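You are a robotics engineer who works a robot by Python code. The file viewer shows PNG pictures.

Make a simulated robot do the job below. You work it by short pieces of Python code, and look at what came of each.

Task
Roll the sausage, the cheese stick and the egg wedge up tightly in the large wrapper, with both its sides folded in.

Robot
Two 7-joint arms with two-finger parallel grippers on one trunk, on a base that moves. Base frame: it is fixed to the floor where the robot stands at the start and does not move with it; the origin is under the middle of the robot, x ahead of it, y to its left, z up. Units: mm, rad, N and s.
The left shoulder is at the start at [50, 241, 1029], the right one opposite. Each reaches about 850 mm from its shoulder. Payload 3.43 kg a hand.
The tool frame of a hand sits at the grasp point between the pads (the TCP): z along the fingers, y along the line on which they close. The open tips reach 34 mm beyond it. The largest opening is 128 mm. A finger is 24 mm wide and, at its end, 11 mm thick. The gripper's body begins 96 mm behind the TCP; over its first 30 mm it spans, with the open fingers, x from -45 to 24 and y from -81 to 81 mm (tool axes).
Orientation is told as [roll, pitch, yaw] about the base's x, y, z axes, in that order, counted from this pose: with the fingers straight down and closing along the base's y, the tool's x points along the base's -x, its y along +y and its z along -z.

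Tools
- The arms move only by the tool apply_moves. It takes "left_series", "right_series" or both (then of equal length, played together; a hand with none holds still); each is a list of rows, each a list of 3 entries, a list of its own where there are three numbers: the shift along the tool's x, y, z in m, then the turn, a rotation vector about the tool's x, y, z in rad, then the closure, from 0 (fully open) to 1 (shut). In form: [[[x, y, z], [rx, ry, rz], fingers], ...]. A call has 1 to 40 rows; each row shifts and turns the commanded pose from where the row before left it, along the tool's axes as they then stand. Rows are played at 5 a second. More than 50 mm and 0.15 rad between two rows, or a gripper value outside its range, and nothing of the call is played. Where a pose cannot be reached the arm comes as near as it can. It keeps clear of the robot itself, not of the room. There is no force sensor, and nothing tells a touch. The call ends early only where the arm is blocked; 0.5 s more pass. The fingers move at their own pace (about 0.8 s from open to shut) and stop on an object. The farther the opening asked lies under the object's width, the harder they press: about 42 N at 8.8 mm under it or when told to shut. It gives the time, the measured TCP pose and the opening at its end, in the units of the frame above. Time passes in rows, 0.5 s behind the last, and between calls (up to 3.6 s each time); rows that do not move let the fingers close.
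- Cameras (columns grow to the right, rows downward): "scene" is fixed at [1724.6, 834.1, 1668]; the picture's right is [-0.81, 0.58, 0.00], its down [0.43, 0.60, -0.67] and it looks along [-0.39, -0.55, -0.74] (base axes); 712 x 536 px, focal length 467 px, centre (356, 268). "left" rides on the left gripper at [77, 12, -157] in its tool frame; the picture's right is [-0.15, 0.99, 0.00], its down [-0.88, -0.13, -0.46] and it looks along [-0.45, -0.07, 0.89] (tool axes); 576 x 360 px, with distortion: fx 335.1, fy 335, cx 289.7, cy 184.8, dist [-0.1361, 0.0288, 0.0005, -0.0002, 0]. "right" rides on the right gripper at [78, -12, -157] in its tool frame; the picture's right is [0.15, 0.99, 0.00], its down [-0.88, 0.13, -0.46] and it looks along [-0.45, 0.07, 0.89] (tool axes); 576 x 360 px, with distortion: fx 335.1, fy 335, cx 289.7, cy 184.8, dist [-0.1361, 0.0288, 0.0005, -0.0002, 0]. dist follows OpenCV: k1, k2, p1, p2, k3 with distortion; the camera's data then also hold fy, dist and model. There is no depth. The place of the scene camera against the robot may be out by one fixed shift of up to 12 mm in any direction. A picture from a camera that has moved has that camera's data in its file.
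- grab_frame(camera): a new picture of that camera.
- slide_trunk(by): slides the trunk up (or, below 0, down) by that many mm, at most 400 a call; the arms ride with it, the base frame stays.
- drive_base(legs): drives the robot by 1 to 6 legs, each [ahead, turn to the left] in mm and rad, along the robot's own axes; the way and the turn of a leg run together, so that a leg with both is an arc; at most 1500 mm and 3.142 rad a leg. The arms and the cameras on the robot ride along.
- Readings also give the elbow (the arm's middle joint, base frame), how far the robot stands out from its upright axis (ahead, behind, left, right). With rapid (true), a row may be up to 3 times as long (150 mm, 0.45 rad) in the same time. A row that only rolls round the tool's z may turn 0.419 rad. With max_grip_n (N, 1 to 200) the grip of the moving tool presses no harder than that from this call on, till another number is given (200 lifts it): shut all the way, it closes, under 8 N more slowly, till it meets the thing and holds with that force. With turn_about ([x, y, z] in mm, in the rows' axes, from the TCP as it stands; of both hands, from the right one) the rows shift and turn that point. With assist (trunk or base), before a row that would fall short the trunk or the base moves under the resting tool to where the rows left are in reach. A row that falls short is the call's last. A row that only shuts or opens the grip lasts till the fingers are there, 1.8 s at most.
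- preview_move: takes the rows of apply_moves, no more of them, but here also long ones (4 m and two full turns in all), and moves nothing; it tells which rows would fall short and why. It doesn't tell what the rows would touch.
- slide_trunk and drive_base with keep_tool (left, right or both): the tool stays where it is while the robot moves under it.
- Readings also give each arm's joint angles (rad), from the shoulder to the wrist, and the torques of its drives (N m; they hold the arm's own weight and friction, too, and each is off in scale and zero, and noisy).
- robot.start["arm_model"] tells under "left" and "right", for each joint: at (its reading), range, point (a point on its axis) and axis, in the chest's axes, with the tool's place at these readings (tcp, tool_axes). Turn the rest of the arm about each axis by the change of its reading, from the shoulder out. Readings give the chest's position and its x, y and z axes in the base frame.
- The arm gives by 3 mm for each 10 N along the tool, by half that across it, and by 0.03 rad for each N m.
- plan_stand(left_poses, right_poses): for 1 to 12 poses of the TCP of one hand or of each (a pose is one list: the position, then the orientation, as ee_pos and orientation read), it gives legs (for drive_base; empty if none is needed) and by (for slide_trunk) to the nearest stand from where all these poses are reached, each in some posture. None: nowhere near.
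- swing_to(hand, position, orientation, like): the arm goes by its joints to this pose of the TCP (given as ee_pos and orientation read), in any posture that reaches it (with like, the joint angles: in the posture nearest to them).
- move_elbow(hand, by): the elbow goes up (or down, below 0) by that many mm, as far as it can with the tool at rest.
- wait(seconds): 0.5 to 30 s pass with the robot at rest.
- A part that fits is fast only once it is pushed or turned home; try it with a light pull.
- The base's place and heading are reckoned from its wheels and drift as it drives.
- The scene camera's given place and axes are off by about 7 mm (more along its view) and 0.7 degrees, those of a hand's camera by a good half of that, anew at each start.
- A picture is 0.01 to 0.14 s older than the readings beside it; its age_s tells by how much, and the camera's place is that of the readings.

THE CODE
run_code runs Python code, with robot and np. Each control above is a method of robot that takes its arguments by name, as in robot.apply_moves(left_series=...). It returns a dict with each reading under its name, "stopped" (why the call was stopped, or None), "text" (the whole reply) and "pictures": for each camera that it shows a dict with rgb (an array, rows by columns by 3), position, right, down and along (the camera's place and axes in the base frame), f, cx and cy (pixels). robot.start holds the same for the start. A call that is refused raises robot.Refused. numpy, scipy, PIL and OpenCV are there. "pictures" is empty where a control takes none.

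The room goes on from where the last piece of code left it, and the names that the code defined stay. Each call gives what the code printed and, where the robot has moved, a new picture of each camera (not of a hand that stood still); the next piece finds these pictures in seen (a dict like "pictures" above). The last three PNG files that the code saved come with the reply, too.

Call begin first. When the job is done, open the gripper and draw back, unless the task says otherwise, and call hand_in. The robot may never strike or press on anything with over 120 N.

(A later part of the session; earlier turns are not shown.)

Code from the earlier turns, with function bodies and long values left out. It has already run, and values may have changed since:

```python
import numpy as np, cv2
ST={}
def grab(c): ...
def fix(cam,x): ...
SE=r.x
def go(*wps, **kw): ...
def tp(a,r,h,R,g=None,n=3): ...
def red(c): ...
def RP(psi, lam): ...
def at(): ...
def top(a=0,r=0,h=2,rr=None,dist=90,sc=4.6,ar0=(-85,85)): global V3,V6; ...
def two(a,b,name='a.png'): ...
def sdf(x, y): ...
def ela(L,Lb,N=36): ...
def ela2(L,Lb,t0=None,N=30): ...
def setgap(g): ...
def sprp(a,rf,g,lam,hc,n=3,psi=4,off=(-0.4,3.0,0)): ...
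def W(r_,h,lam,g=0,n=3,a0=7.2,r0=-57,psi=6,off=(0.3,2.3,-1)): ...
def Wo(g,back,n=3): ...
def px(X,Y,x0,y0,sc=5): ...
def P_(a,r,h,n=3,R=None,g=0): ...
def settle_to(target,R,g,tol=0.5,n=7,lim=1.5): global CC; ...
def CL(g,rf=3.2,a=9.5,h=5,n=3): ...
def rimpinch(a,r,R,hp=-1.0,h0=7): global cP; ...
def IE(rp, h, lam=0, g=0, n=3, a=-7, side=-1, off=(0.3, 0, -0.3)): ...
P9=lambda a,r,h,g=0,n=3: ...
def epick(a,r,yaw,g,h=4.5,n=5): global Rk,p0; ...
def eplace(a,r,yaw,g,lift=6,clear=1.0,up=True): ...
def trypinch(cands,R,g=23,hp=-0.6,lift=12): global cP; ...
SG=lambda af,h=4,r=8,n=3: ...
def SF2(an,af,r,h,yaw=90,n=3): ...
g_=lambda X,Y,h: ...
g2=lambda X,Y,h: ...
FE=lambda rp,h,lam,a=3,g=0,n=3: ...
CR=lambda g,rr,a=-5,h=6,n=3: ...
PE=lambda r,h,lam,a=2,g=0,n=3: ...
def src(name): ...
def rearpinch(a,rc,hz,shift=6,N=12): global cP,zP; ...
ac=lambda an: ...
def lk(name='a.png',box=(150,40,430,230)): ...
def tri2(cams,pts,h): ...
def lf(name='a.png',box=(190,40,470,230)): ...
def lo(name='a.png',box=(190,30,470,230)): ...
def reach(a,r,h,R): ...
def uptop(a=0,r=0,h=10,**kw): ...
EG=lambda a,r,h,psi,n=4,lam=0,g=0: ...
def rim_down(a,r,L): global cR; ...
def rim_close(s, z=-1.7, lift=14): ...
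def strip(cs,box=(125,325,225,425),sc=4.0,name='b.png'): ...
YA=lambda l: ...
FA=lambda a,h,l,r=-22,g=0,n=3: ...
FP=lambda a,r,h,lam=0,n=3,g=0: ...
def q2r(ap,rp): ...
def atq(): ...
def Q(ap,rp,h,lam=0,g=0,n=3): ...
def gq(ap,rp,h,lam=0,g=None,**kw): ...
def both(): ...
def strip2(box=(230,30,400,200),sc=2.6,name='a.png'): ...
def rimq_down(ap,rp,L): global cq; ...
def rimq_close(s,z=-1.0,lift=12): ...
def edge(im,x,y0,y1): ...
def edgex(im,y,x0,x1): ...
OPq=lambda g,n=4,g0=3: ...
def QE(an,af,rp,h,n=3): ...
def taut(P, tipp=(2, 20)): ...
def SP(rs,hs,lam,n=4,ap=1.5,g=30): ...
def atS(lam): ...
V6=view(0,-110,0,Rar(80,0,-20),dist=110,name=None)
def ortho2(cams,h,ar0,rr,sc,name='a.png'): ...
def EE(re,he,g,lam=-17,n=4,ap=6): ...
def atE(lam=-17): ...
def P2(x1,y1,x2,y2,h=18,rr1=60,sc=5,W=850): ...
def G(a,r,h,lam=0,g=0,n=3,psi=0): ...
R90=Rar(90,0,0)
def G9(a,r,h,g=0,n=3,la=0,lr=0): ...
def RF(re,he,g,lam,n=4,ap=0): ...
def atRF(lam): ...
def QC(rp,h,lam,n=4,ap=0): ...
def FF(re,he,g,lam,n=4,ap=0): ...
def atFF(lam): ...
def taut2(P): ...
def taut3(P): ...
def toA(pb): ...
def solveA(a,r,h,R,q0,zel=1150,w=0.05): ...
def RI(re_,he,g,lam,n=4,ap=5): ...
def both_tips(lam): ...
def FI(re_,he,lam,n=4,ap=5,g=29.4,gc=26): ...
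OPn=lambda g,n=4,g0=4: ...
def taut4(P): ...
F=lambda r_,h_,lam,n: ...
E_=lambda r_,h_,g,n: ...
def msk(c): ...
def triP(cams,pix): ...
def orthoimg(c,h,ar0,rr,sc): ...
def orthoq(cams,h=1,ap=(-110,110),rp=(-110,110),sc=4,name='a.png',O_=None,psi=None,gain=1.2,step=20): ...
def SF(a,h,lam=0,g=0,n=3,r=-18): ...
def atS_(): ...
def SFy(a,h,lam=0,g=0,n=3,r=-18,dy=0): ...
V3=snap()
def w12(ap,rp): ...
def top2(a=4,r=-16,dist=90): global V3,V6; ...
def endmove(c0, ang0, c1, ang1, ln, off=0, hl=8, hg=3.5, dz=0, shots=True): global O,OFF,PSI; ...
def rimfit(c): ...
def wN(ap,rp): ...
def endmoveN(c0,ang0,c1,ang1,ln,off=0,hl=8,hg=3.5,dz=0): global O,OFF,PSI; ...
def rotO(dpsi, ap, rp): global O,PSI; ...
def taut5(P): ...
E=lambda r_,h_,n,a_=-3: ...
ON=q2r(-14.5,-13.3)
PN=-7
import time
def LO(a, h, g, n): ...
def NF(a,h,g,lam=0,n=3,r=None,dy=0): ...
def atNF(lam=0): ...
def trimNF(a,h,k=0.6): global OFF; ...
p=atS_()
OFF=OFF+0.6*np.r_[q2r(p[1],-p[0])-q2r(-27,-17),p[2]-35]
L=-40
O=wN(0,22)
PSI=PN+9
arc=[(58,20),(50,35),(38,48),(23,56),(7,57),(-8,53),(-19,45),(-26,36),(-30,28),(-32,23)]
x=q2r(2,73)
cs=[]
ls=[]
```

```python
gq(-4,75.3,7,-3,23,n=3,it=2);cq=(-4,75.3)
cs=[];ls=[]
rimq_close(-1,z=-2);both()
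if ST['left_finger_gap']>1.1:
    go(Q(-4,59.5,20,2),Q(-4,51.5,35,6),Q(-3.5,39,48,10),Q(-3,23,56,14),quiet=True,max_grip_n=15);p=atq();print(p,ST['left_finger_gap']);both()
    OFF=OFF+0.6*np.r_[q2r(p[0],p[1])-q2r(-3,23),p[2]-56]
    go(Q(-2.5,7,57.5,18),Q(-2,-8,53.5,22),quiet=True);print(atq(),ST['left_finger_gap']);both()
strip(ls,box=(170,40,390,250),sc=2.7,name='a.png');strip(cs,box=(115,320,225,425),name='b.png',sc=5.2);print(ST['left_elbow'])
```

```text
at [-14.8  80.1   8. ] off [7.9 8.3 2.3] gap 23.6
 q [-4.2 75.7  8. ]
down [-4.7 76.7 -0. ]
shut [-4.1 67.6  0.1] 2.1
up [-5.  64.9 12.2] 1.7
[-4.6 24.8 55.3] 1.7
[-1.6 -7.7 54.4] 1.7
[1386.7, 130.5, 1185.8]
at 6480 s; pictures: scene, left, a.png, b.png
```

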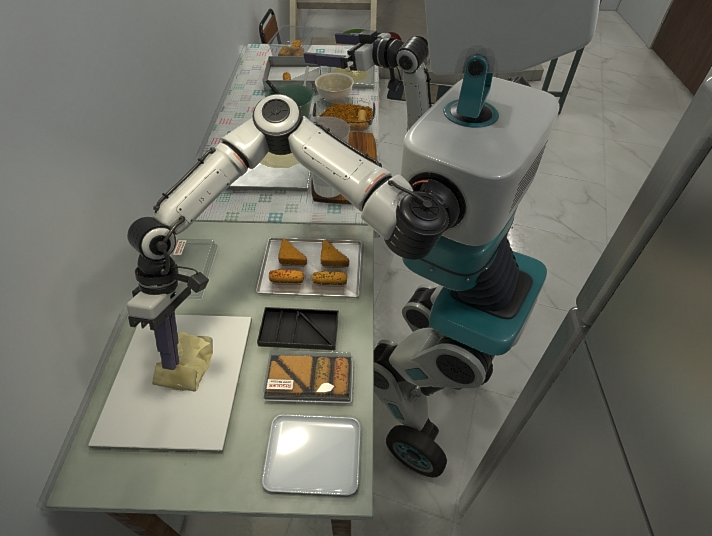

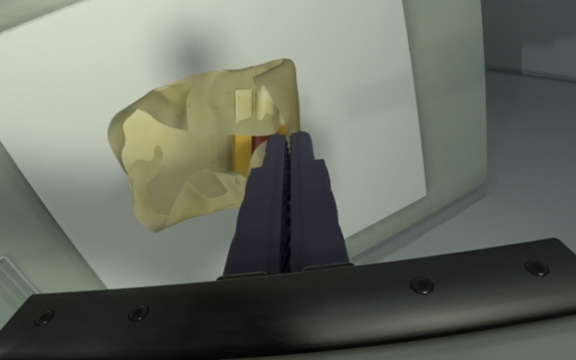

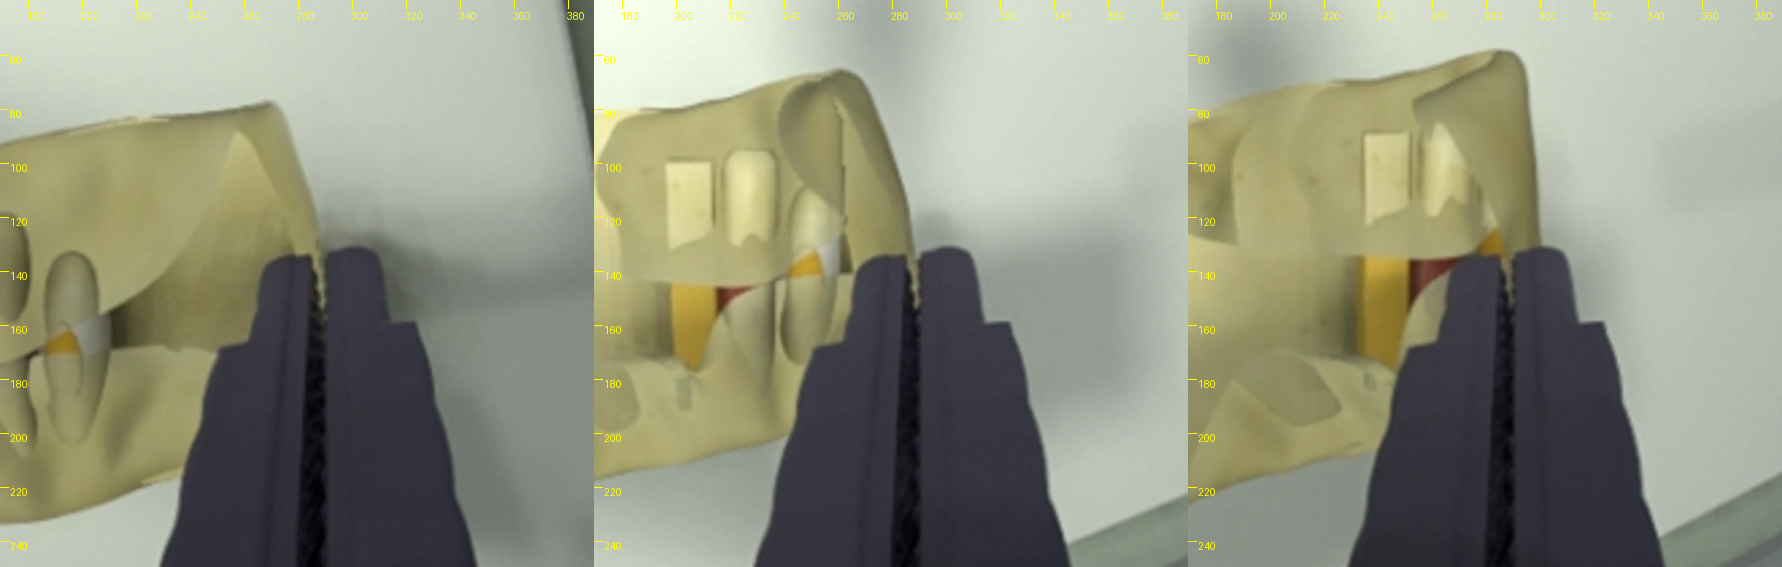

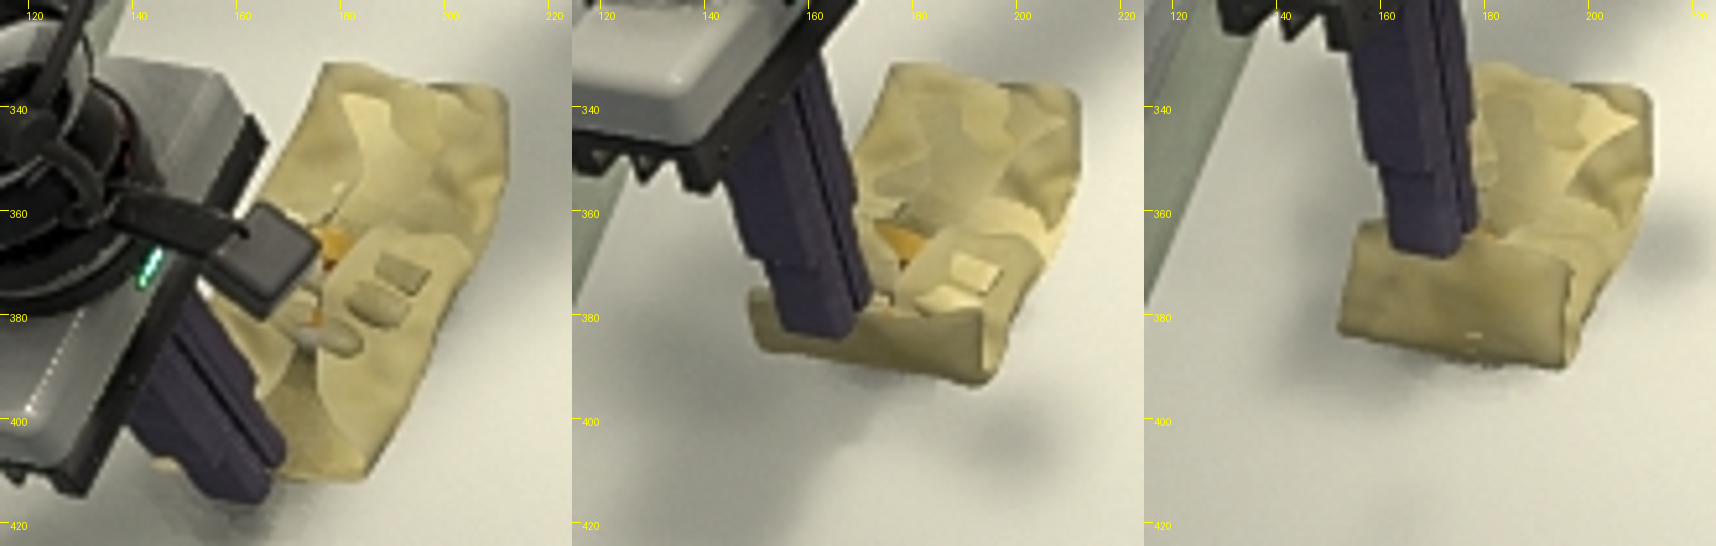

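```python
cs=[];ls=[]
p=atq();OFF=OFF+0.5*np.r_[q2r(p[0],p[1])-q2r(-2,-8),p[2]-53.5]
go(Q(-1.5,-19.5,45.5,24),Q(-1,-27,36.5,26),quiet=True);print(atq(),ST['left_finger_gap']);both()
go(Q(-1,-32,28,27),quiet=True);print(atq(),ST['left_finger_gap']);both()
go(Q(-1,-35,24,27),quiet=True);print(atq(),ST['left_finger_gap']);both()
strip(ls,box=(190,40,390,250),sc=3,name='a.png');strip(cs,box=(130,320,225,410),name='b.png',sc=6.2);print(ST['left_elbow'])
orthoq(ls,h=12,ap=(-65,55),rp=(-70,30),sc=5,psi=PSI,O_=O,step=10,name='c.png')
```

```text
[ -1.6 -28.6  37. ] 1.7
[  0.6 -32.7  28.6] 1.7
[ -1.4 -35.9  25.4] 1.7
[1354.1, 118.5, 1156.6]
at 6484 s; pictures: scene, left, a.png, b.png, c.png
```

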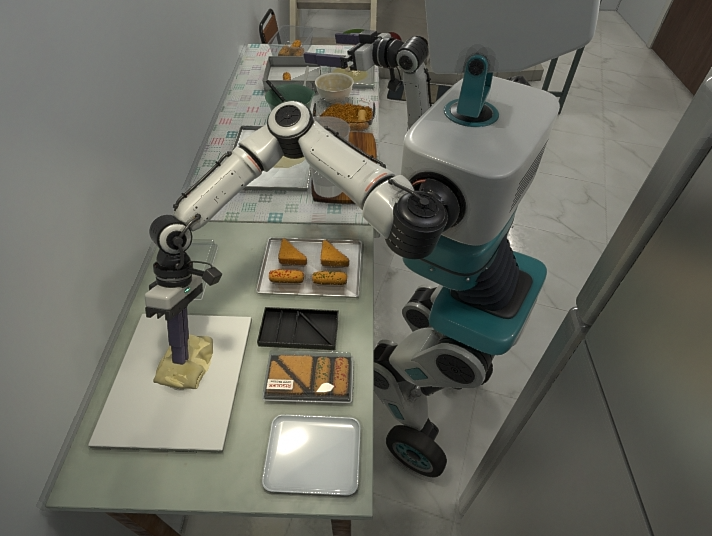

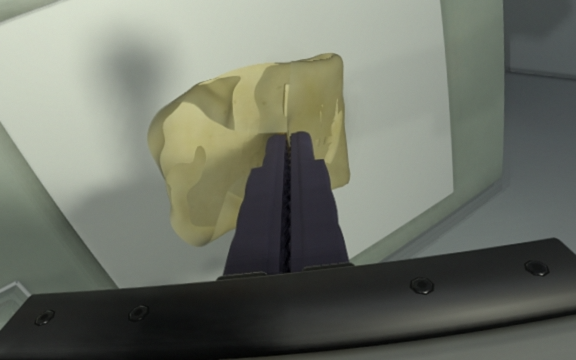

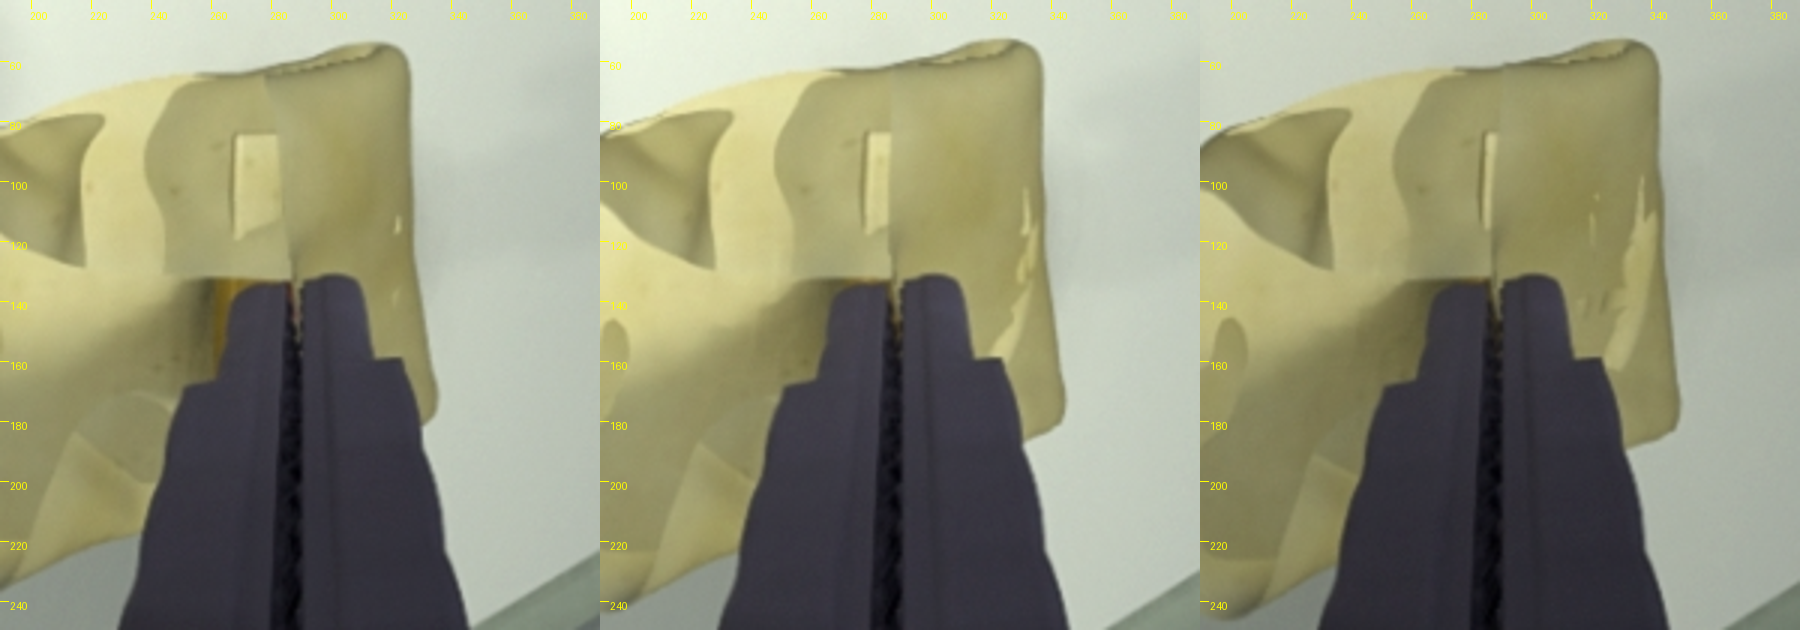

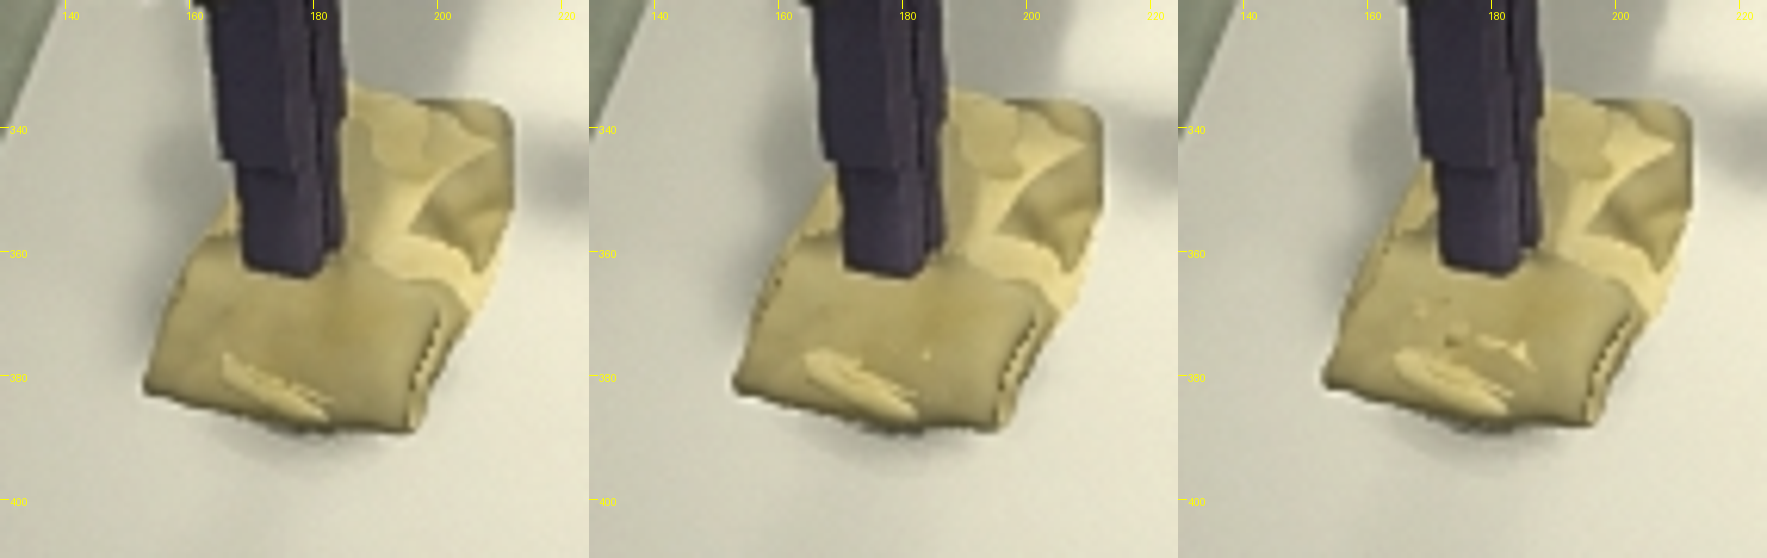

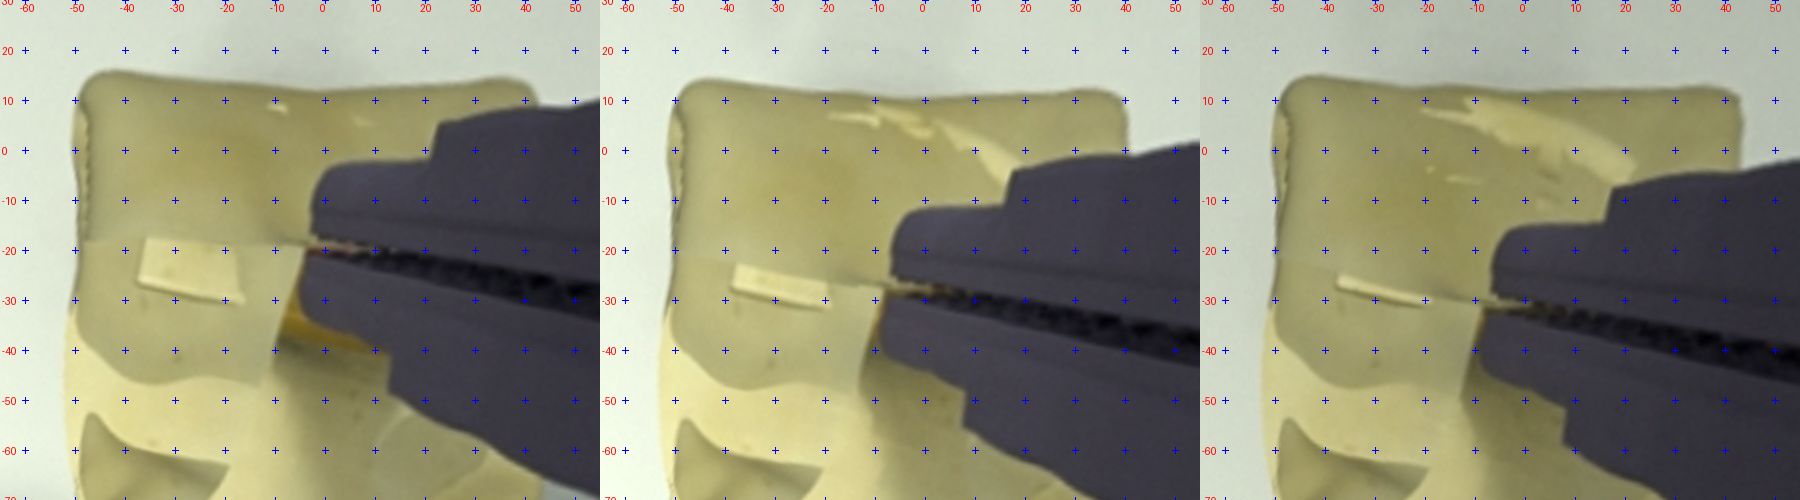

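```python
def Qy(ap,rp,h,lam=0,g=0,n=3,dy=0):
    x=q2r(ap,rp);return tp(x[0]-OFF[0],x[1]-OFF[1],h-OFF[2],RP(PSI+dy,lam),g,n)
cs=[];ls=[]
go(Q(-1,-29,33,26,0,3),Q(-1.5,-19,45,24,0,3),quiet=True,max_grip_n=15)
PSI=PN+1
go(Qy(-6,-18,45,24,0,4,0),Qy(-12,-19,45,24,0,4,-7),quiet=True);p=atq();print(p);both()
OFF=OFF+0.6*np.r_[q2r(p[0],p[1])-q2r(-12,-19),p[2]-45]
go(Qy(-12,-27,36.5,26,0,3,-8),Qy(-12,-32,28,27,0,3,-8),quiet=True);p=atq();print(p);both()
OFF=OFF+0.5*np.r_[q2r(p[0],p[1])-q2r(-12,-32),p[2]-28]
go(Qy(-12,-35,23.5,27,0,3,-8),quiet=True);print(atq(),ST['left_finger_gap']);both()
strip(cs,box=(130,320,225,410),name='b.png',sc=6.2);print(ST['left_elbow'])
orthoq(ls,h=12,ap=(-70,60),rp=(-50,50),sc=4.6,psi=PN,O_=ON,step=10,name='c.png')
```

```text
[-12.3 -20.6  43.7]
[-11.7 -31.9  28. ]
[-12.1 -35.1  25. ] 1.6
[1347.1, 123.2, 1198.0]
at 6490 s; pictures: scene, left, b.png, c.png
```

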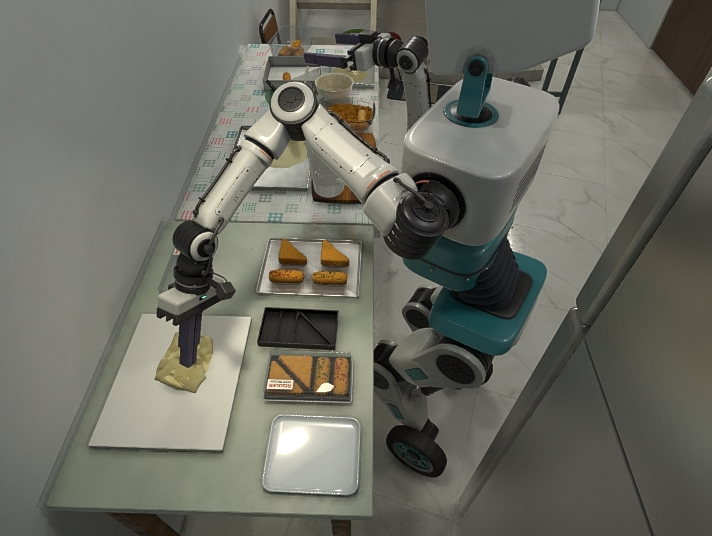

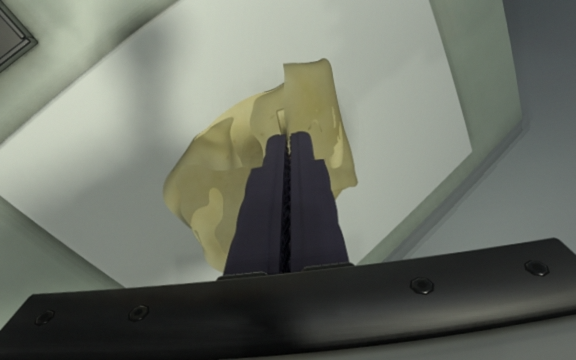

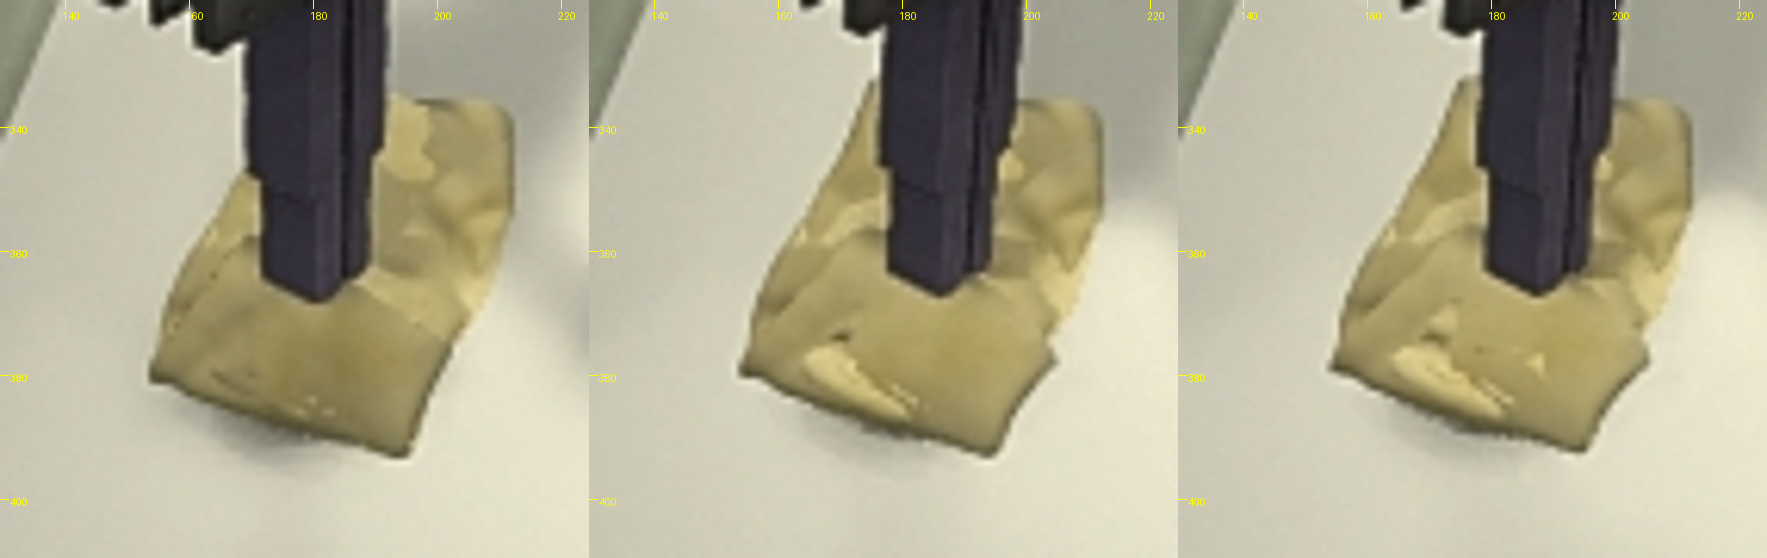

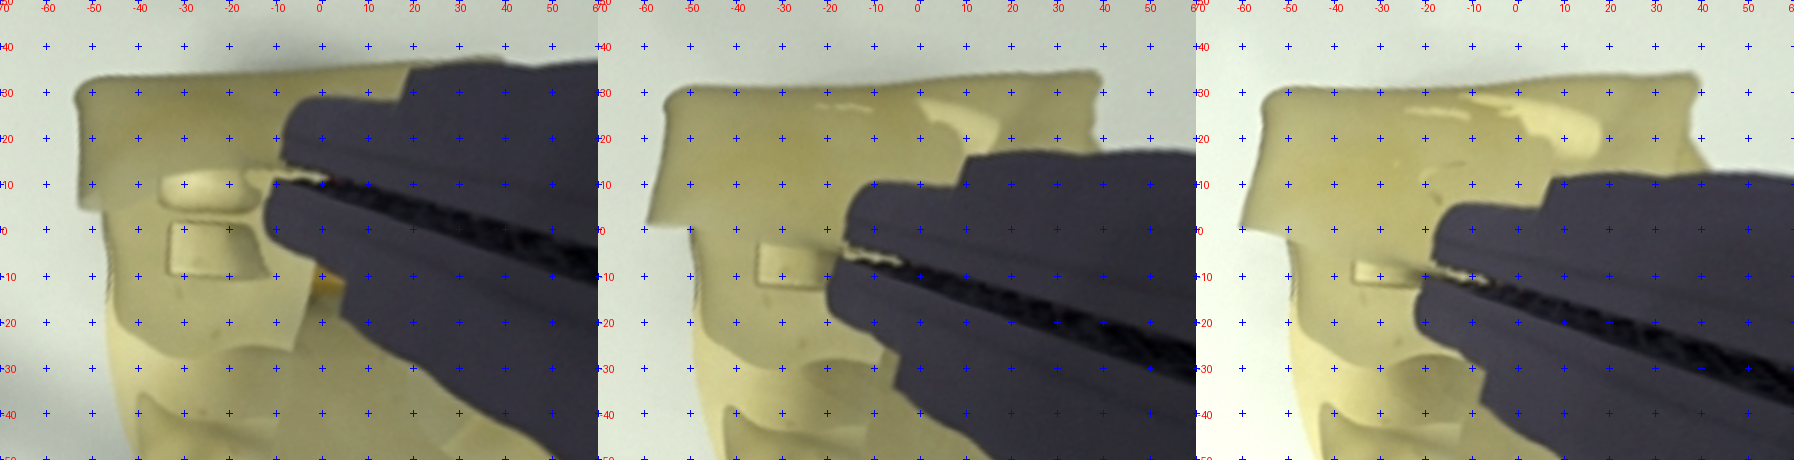

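```python
cs=[];ls=[]
go(Qy(-11,-38,19.5,27,0,3,-7),quiet=True);print(atq(),ST['left_finger_gap']);both()
go(Qy(-11,-39.5,18.5,27,9,3,-7),Qy(-11,-39.5,18.5,27,9,3,-7),quiet=True,max_grip_n=200);print(atq(),ST['left_finger_gap']);both()
go(Qy(-11,-46,24,25,10,3,-7),Qy(-11,-56,45,20,10,4,-5),quiet=True);both()
strip(cs,box=(130,320,225,410),name='b.png',sc=6.2)
top2(-8,-25);orthoq([V3,V6],h=10,ap=(-80,75),rp=(-105,50),sc=5.5,psi=PN,O_=ON,step=10)
orthoq([V3,V6,fix(grab('scene'),SE)],h=1.3,ap=(-50,70),rp=(-110,-40),sc=5,psi=PN,O_=ON,step=10,name='c.png')
```

```text
[-10.3 -36.7  21.7] 1.6
[-10.6 -38.2  19.3] 9.4
at 6502 s; pictures: scene, left, b.png, a.png, c.png
```

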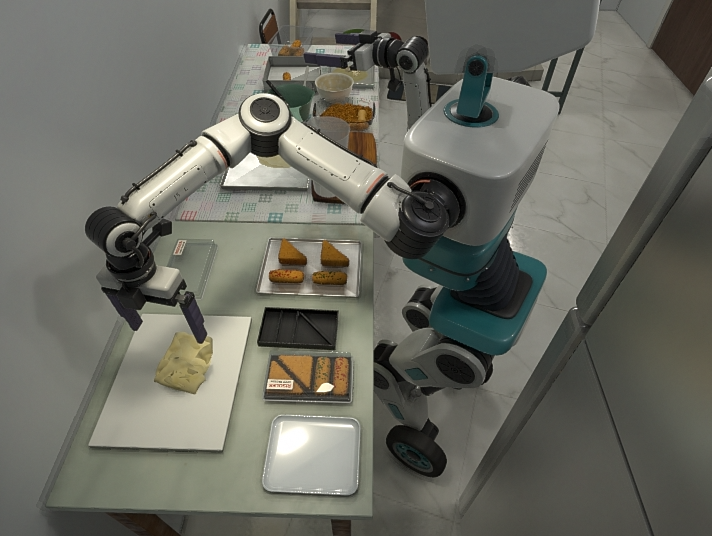

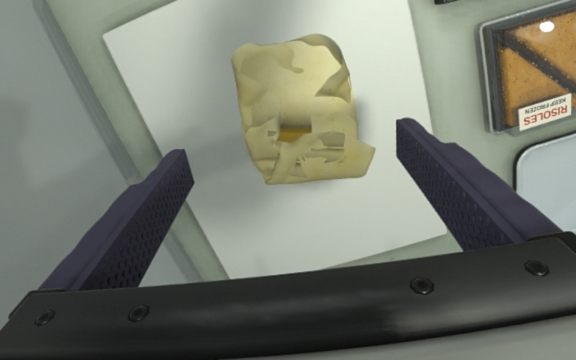

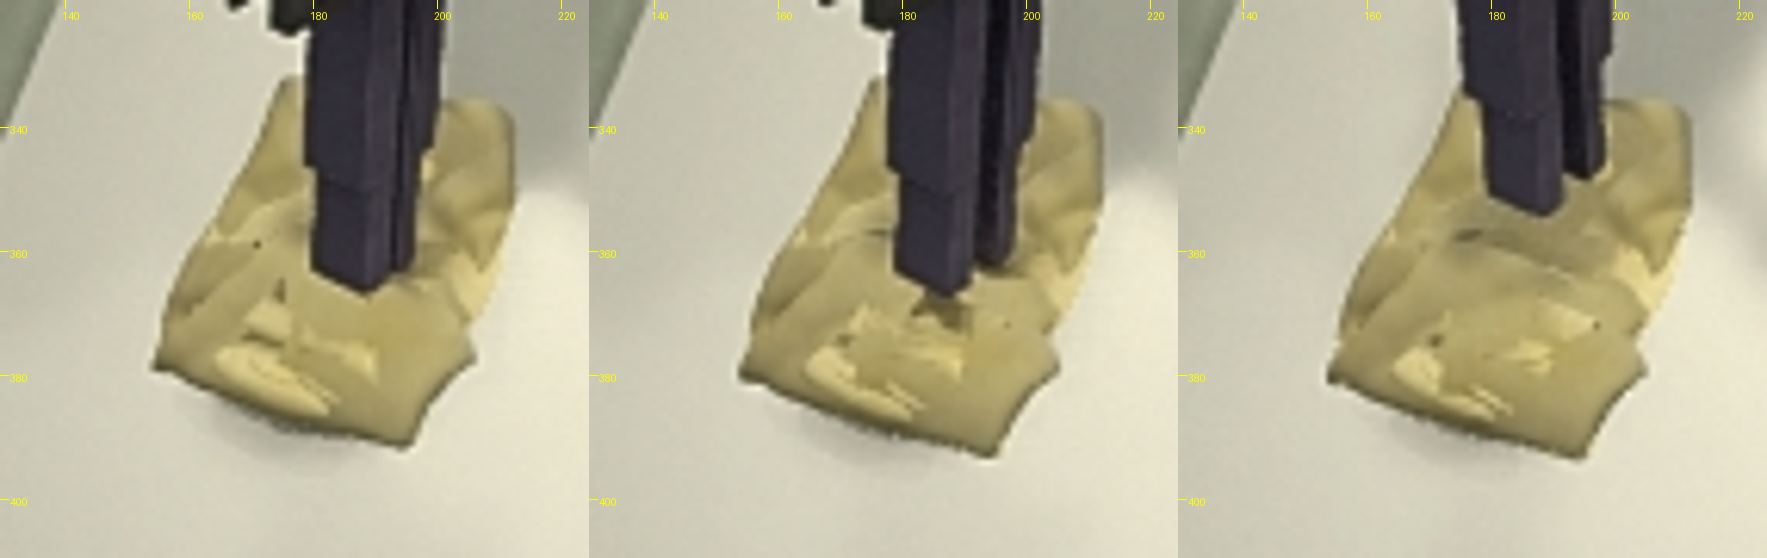

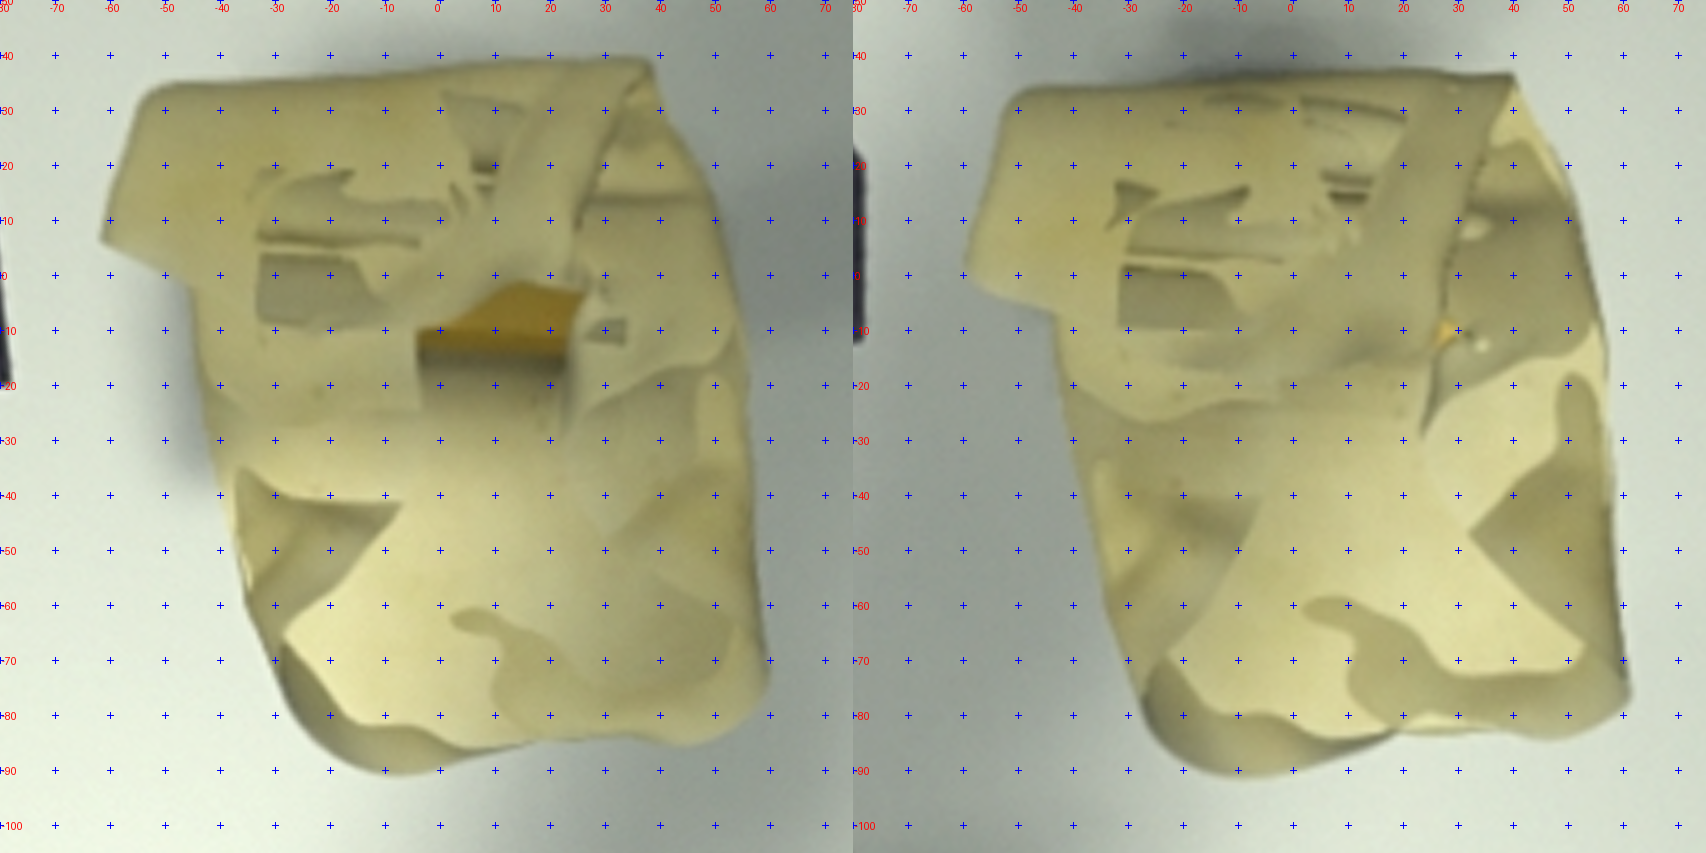

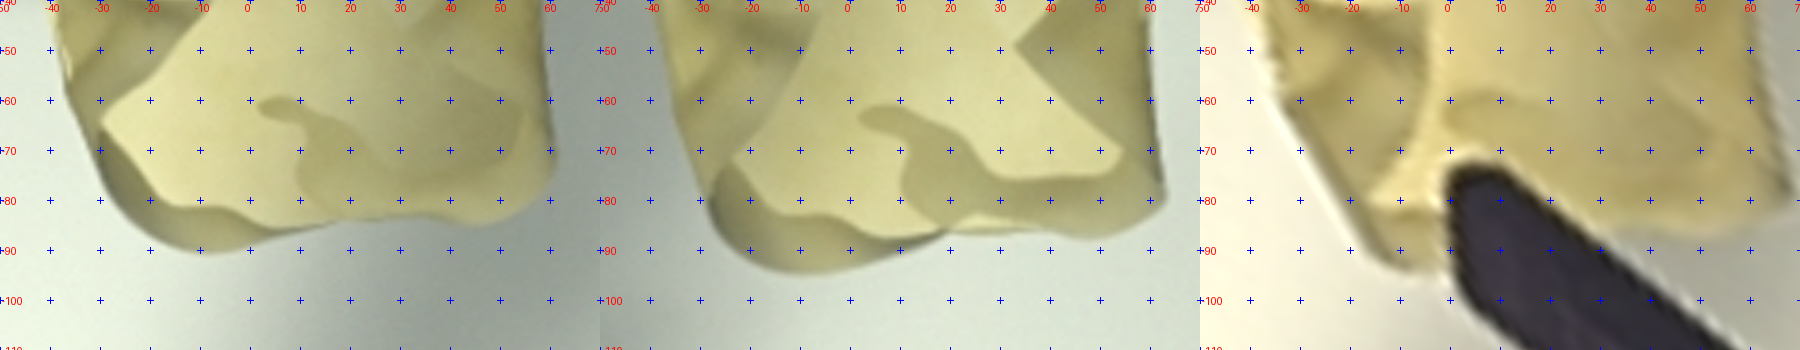

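```python
O=wN(14,-86);PSI=PN+6
x=q2r(0,0)
go(tp(x[0],x[1],85,R90,24,5),quiet=True,max_grip_n=200,astep=0.14)
go(tp(x[0],x[1],55,RP(PSI,3),24,6),quiet=True,astep=0.14)
rimq_down(0,-0.5,3)
cs=[];ls=[];both();print(ST['left_elbow'],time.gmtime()[3:5])
strip(ls,box=(200,60,400,230),sc=4,name='a.png')
orthoq([ls[0],cs[0]],h=1.3,ap=(-60,60),rp=(-25,130),sc=5,psi=PSI,O_=O,step=10,name='b.png')
HQ=[(0,0.6),(3.5,3),(5,9),(4,17),(-2,23),(-20,25),(-40,22),(-48,15),(-49,7)]
arc=[(61,20),(53,37),(40,51),(24,59),(7,62),(-10,60),(-24,53),(-35,43),(-41,34),(-44,27)]
print([round(float(taut5(p)),1) for p in arc])
```

```text
gap set 23.5
at [  -7.4 -104.6   21.2] off [6.8 8.8 4.7] gap 23.5
 q [-0.1 -0.3 21.2]
at [  -6.  -104.6    6.7] off [8.3 8.2 3. ] gap 23.5
 q [ 1.3 -0.3  6.7]
[1389.0, 135.6, 1199.0] (12, 23)
[64.0, 64.3, 64.5, 63.9, 63.5, 63.7, 64.1, 65.6, 67.5, 69.2]
at 6511 s; pictures: scene, left, a.png, b.png
```

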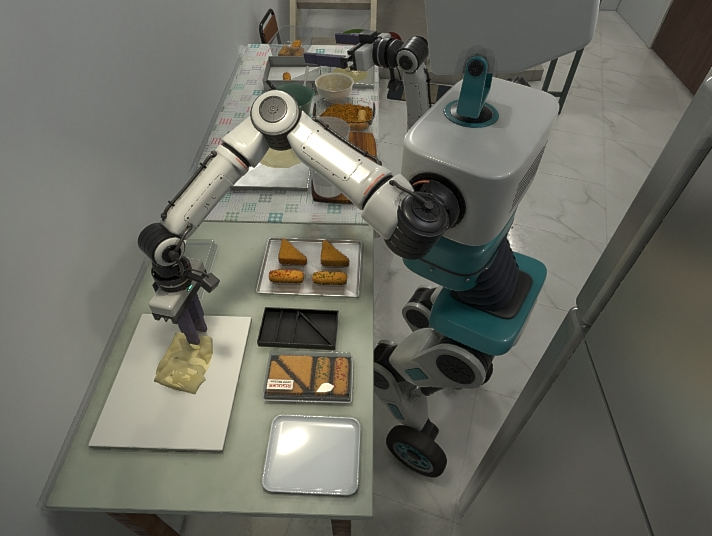

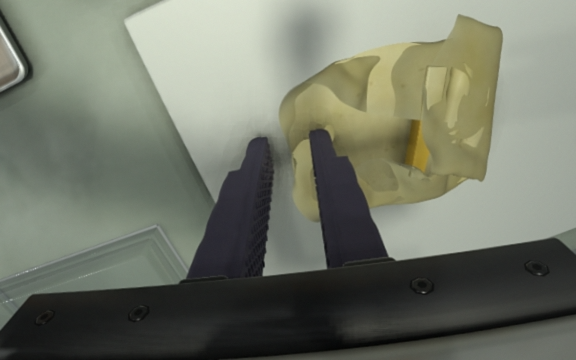

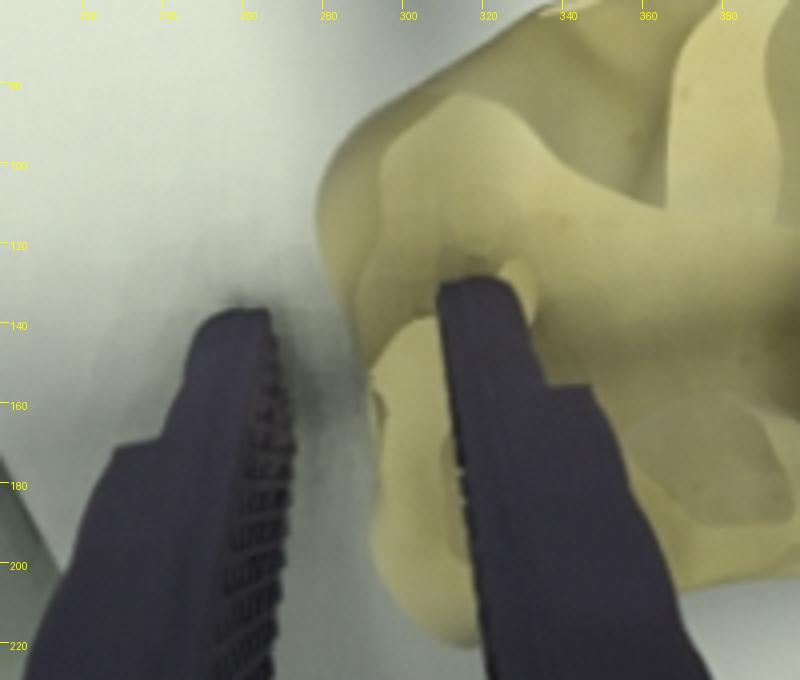

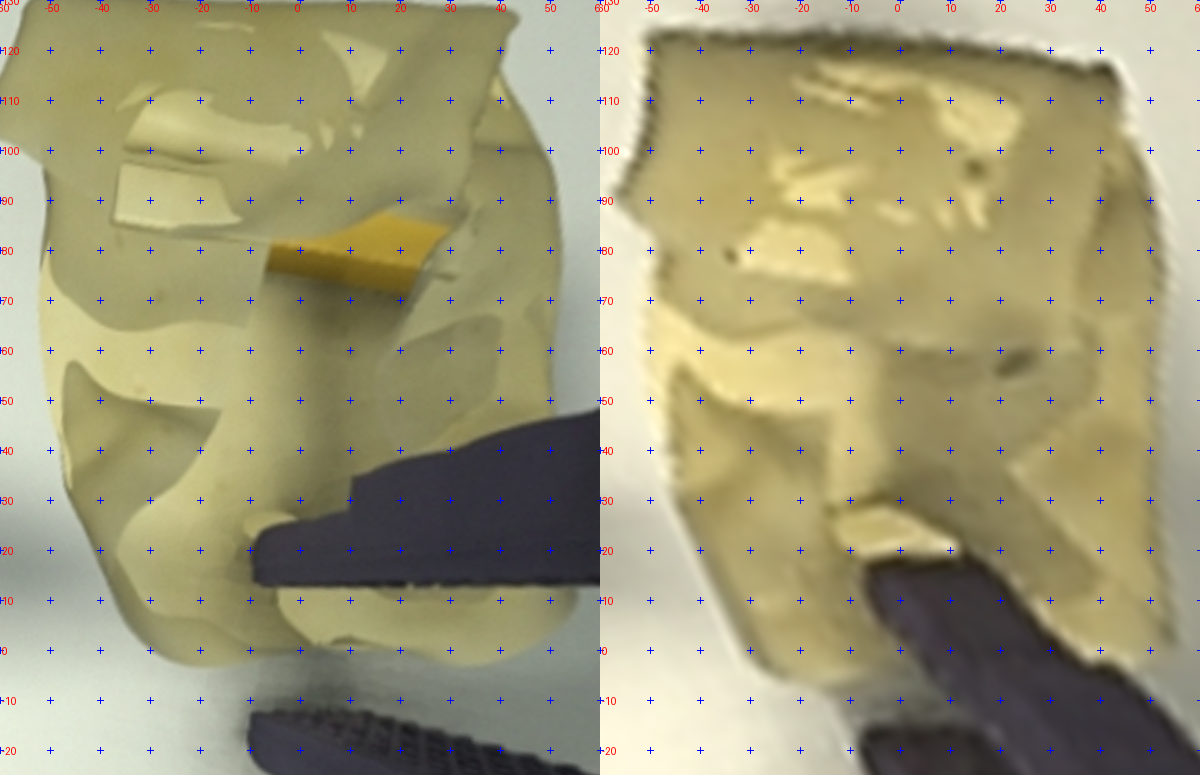

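```python
cs=[];ls=[];cq=(0,-1)
rimq_close(1,z=-2);both()
pw=at()[:2].copy()
O=wN(2,-11);PSI=PN+2;p=atq();print('in turn frame',p);aT=p[0]
if ST['left_finger_gap']>1.1:
    go(Qy(aT,-61,20,-2,0,3,4),Qy(aT,-53,37,-5,0,3,3),Qy(aT,-40,51,-9,0,3,2),Qy(aT,-24,59.5,-13,0,3,1),quiet=True,max_grip_n=15);p=atq();print(p,ST['left_finger_gap']);both()
    OFF=OFF+0.6*np.r_[q2r(p[0],p[1])-q2r(aT,-24),p[2]-59.5]
    go(Qy(aT,-7,62.5,-17,0,3,0),Qy(aT,10,60.5,-21,0,3,-2),quiet=True);print(atq(),ST['left_finger_gap']);both()
strip(ls,box=(190,0,410,230),sc=2.7,name='a.png');strip(cs,box=(125,310,225,410),name='b.png',sc=5.8);print(ST['left_elbow'])
```

```text
down [-0.8 -0.8 -1.2]
shut [-2.2  6.3  1.1] 2.3
up [-1.6  9.6 13.4] 2.5
in turn frame [  7.1 -65.9  13.4]
[  5.6 -23.7  59.8] 2.6
[ 6.9 10.8 60.3] 2.6
[1540.8, 240.7, 1208.8]
at 6525 s; pictures: scene, left, a.png, b.png
```

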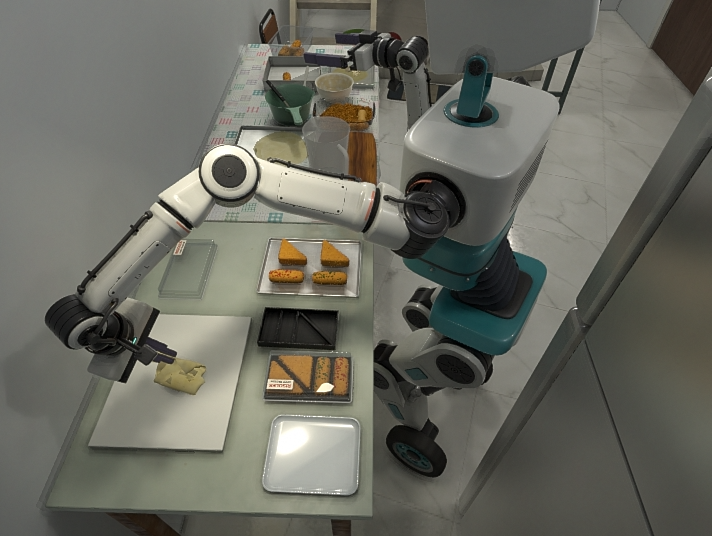

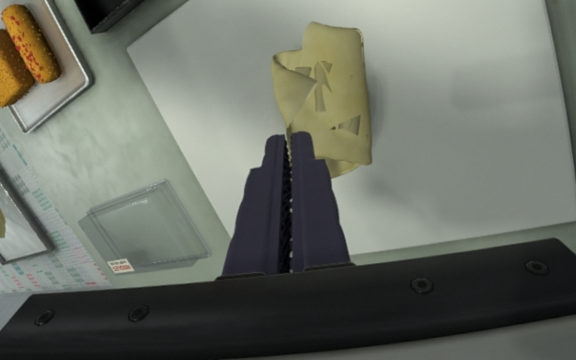

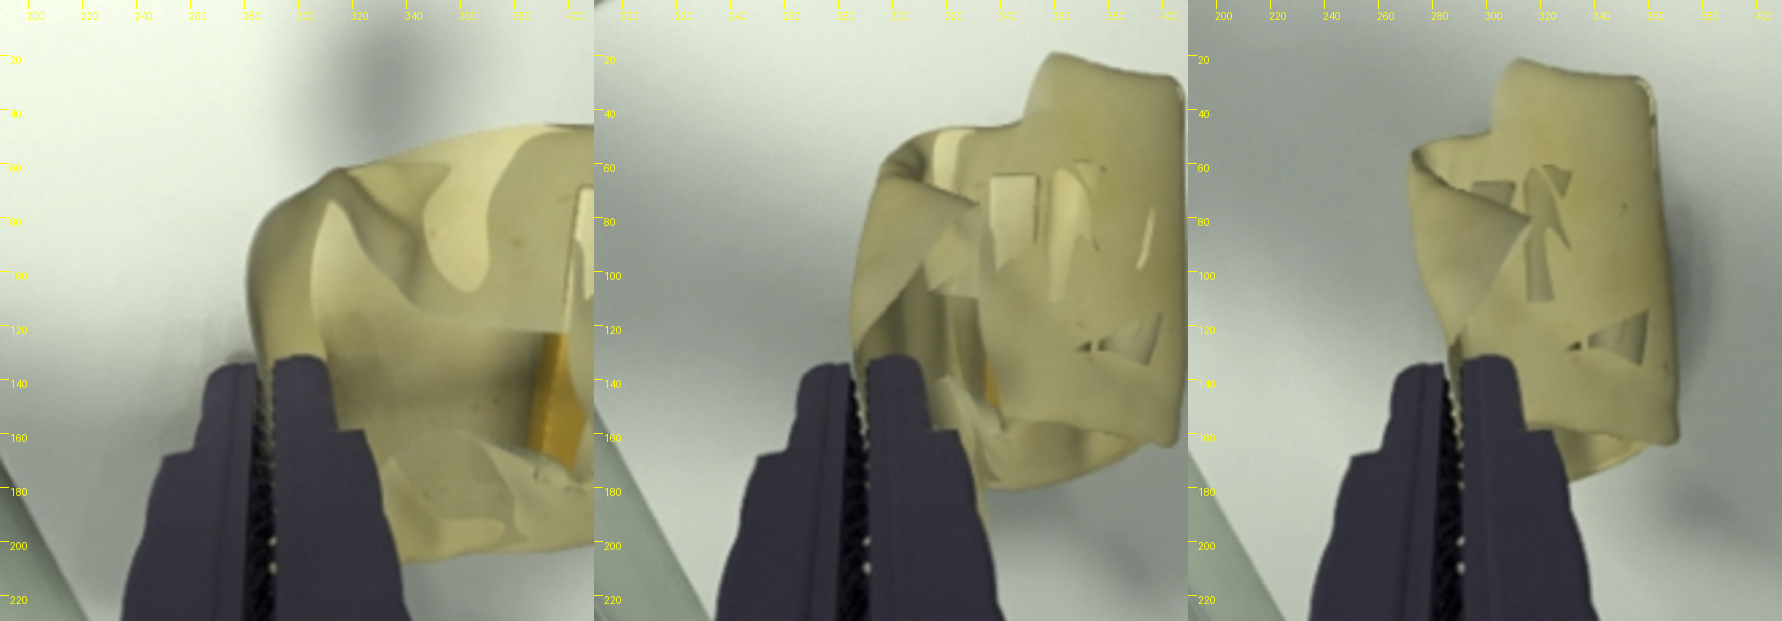

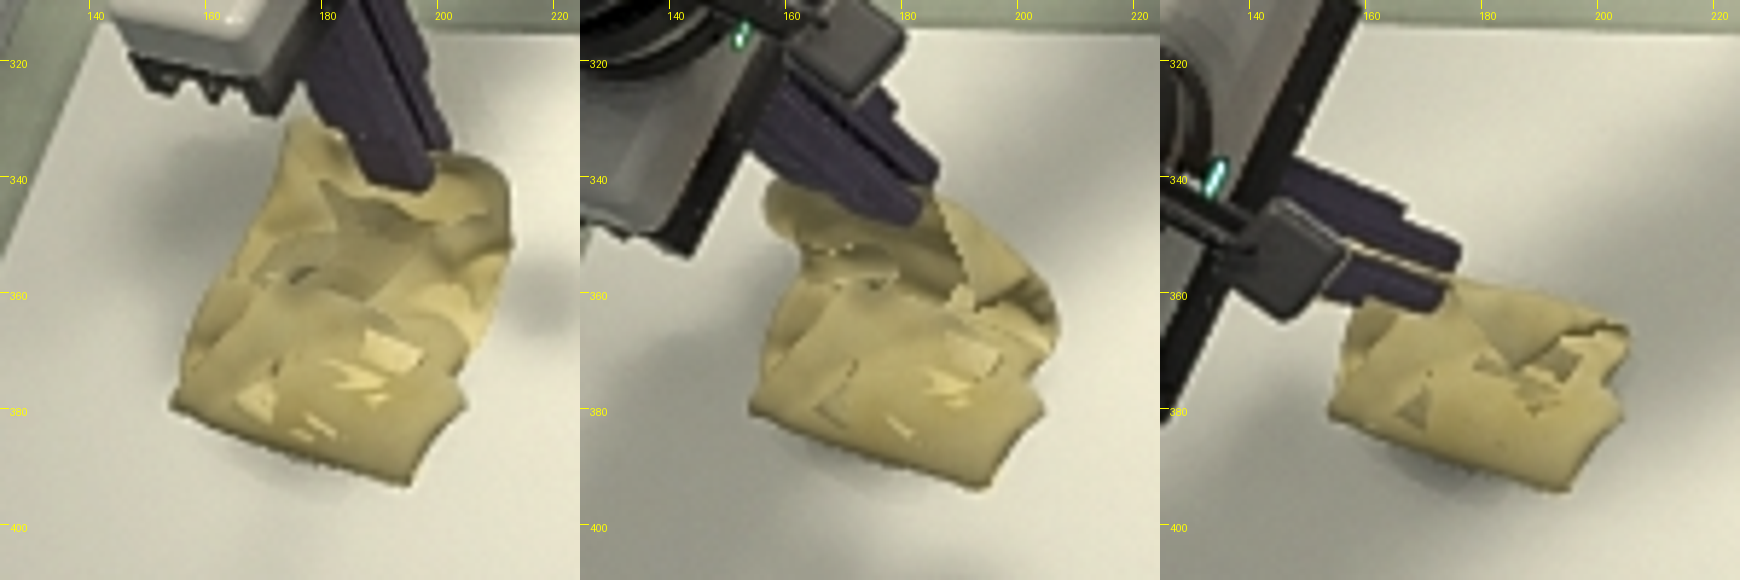

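```python
l0=ls[-1];cs=[];ls=[]
p=atq();OFF=OFF+0.5*np.r_[q2r(p[0],p[1])-q2r(aT,10),p[2]-60.5]
go(Qy(aT,24,53.5,-22,0,3,-2),Qy(aT,34,44,-22,0,3,-2),quiet=True,max_grip_n=15);print(atq(),ST['left_finger_gap']);both()
go(Qy(aT,40.5,35,-20,0,3,-2),quiet=True);print(atq(),ST['left_finger_gap']);both()
go(Qy(aT,44,29,-18,0,3,-2),quiet=True);print(atq(),ST['left_finger_gap']);both()
strip(ls,box=(190,0,390,230),sc=3,name='a.png');strip(cs,box=(135,330,225,410),name='b.png',sc=6.5);print(ST['left_elbow'])
orthoq([l0]+ls,h=12,ap=(-70,40),rp=(-40,55),sc=4.1,psi=PN,O_=ON,step=10,name='c.png')
```

```text
[ 8.3 33.7 43.8] 2.6
[ 8.5 40.6 34.7] 2.6
[ 8.8 44.7 28.9] 2.6
[1558.8, 254.1, 1177.3]
at 6529 s; pictures: scene, left, a.png, b.png, c.png
```

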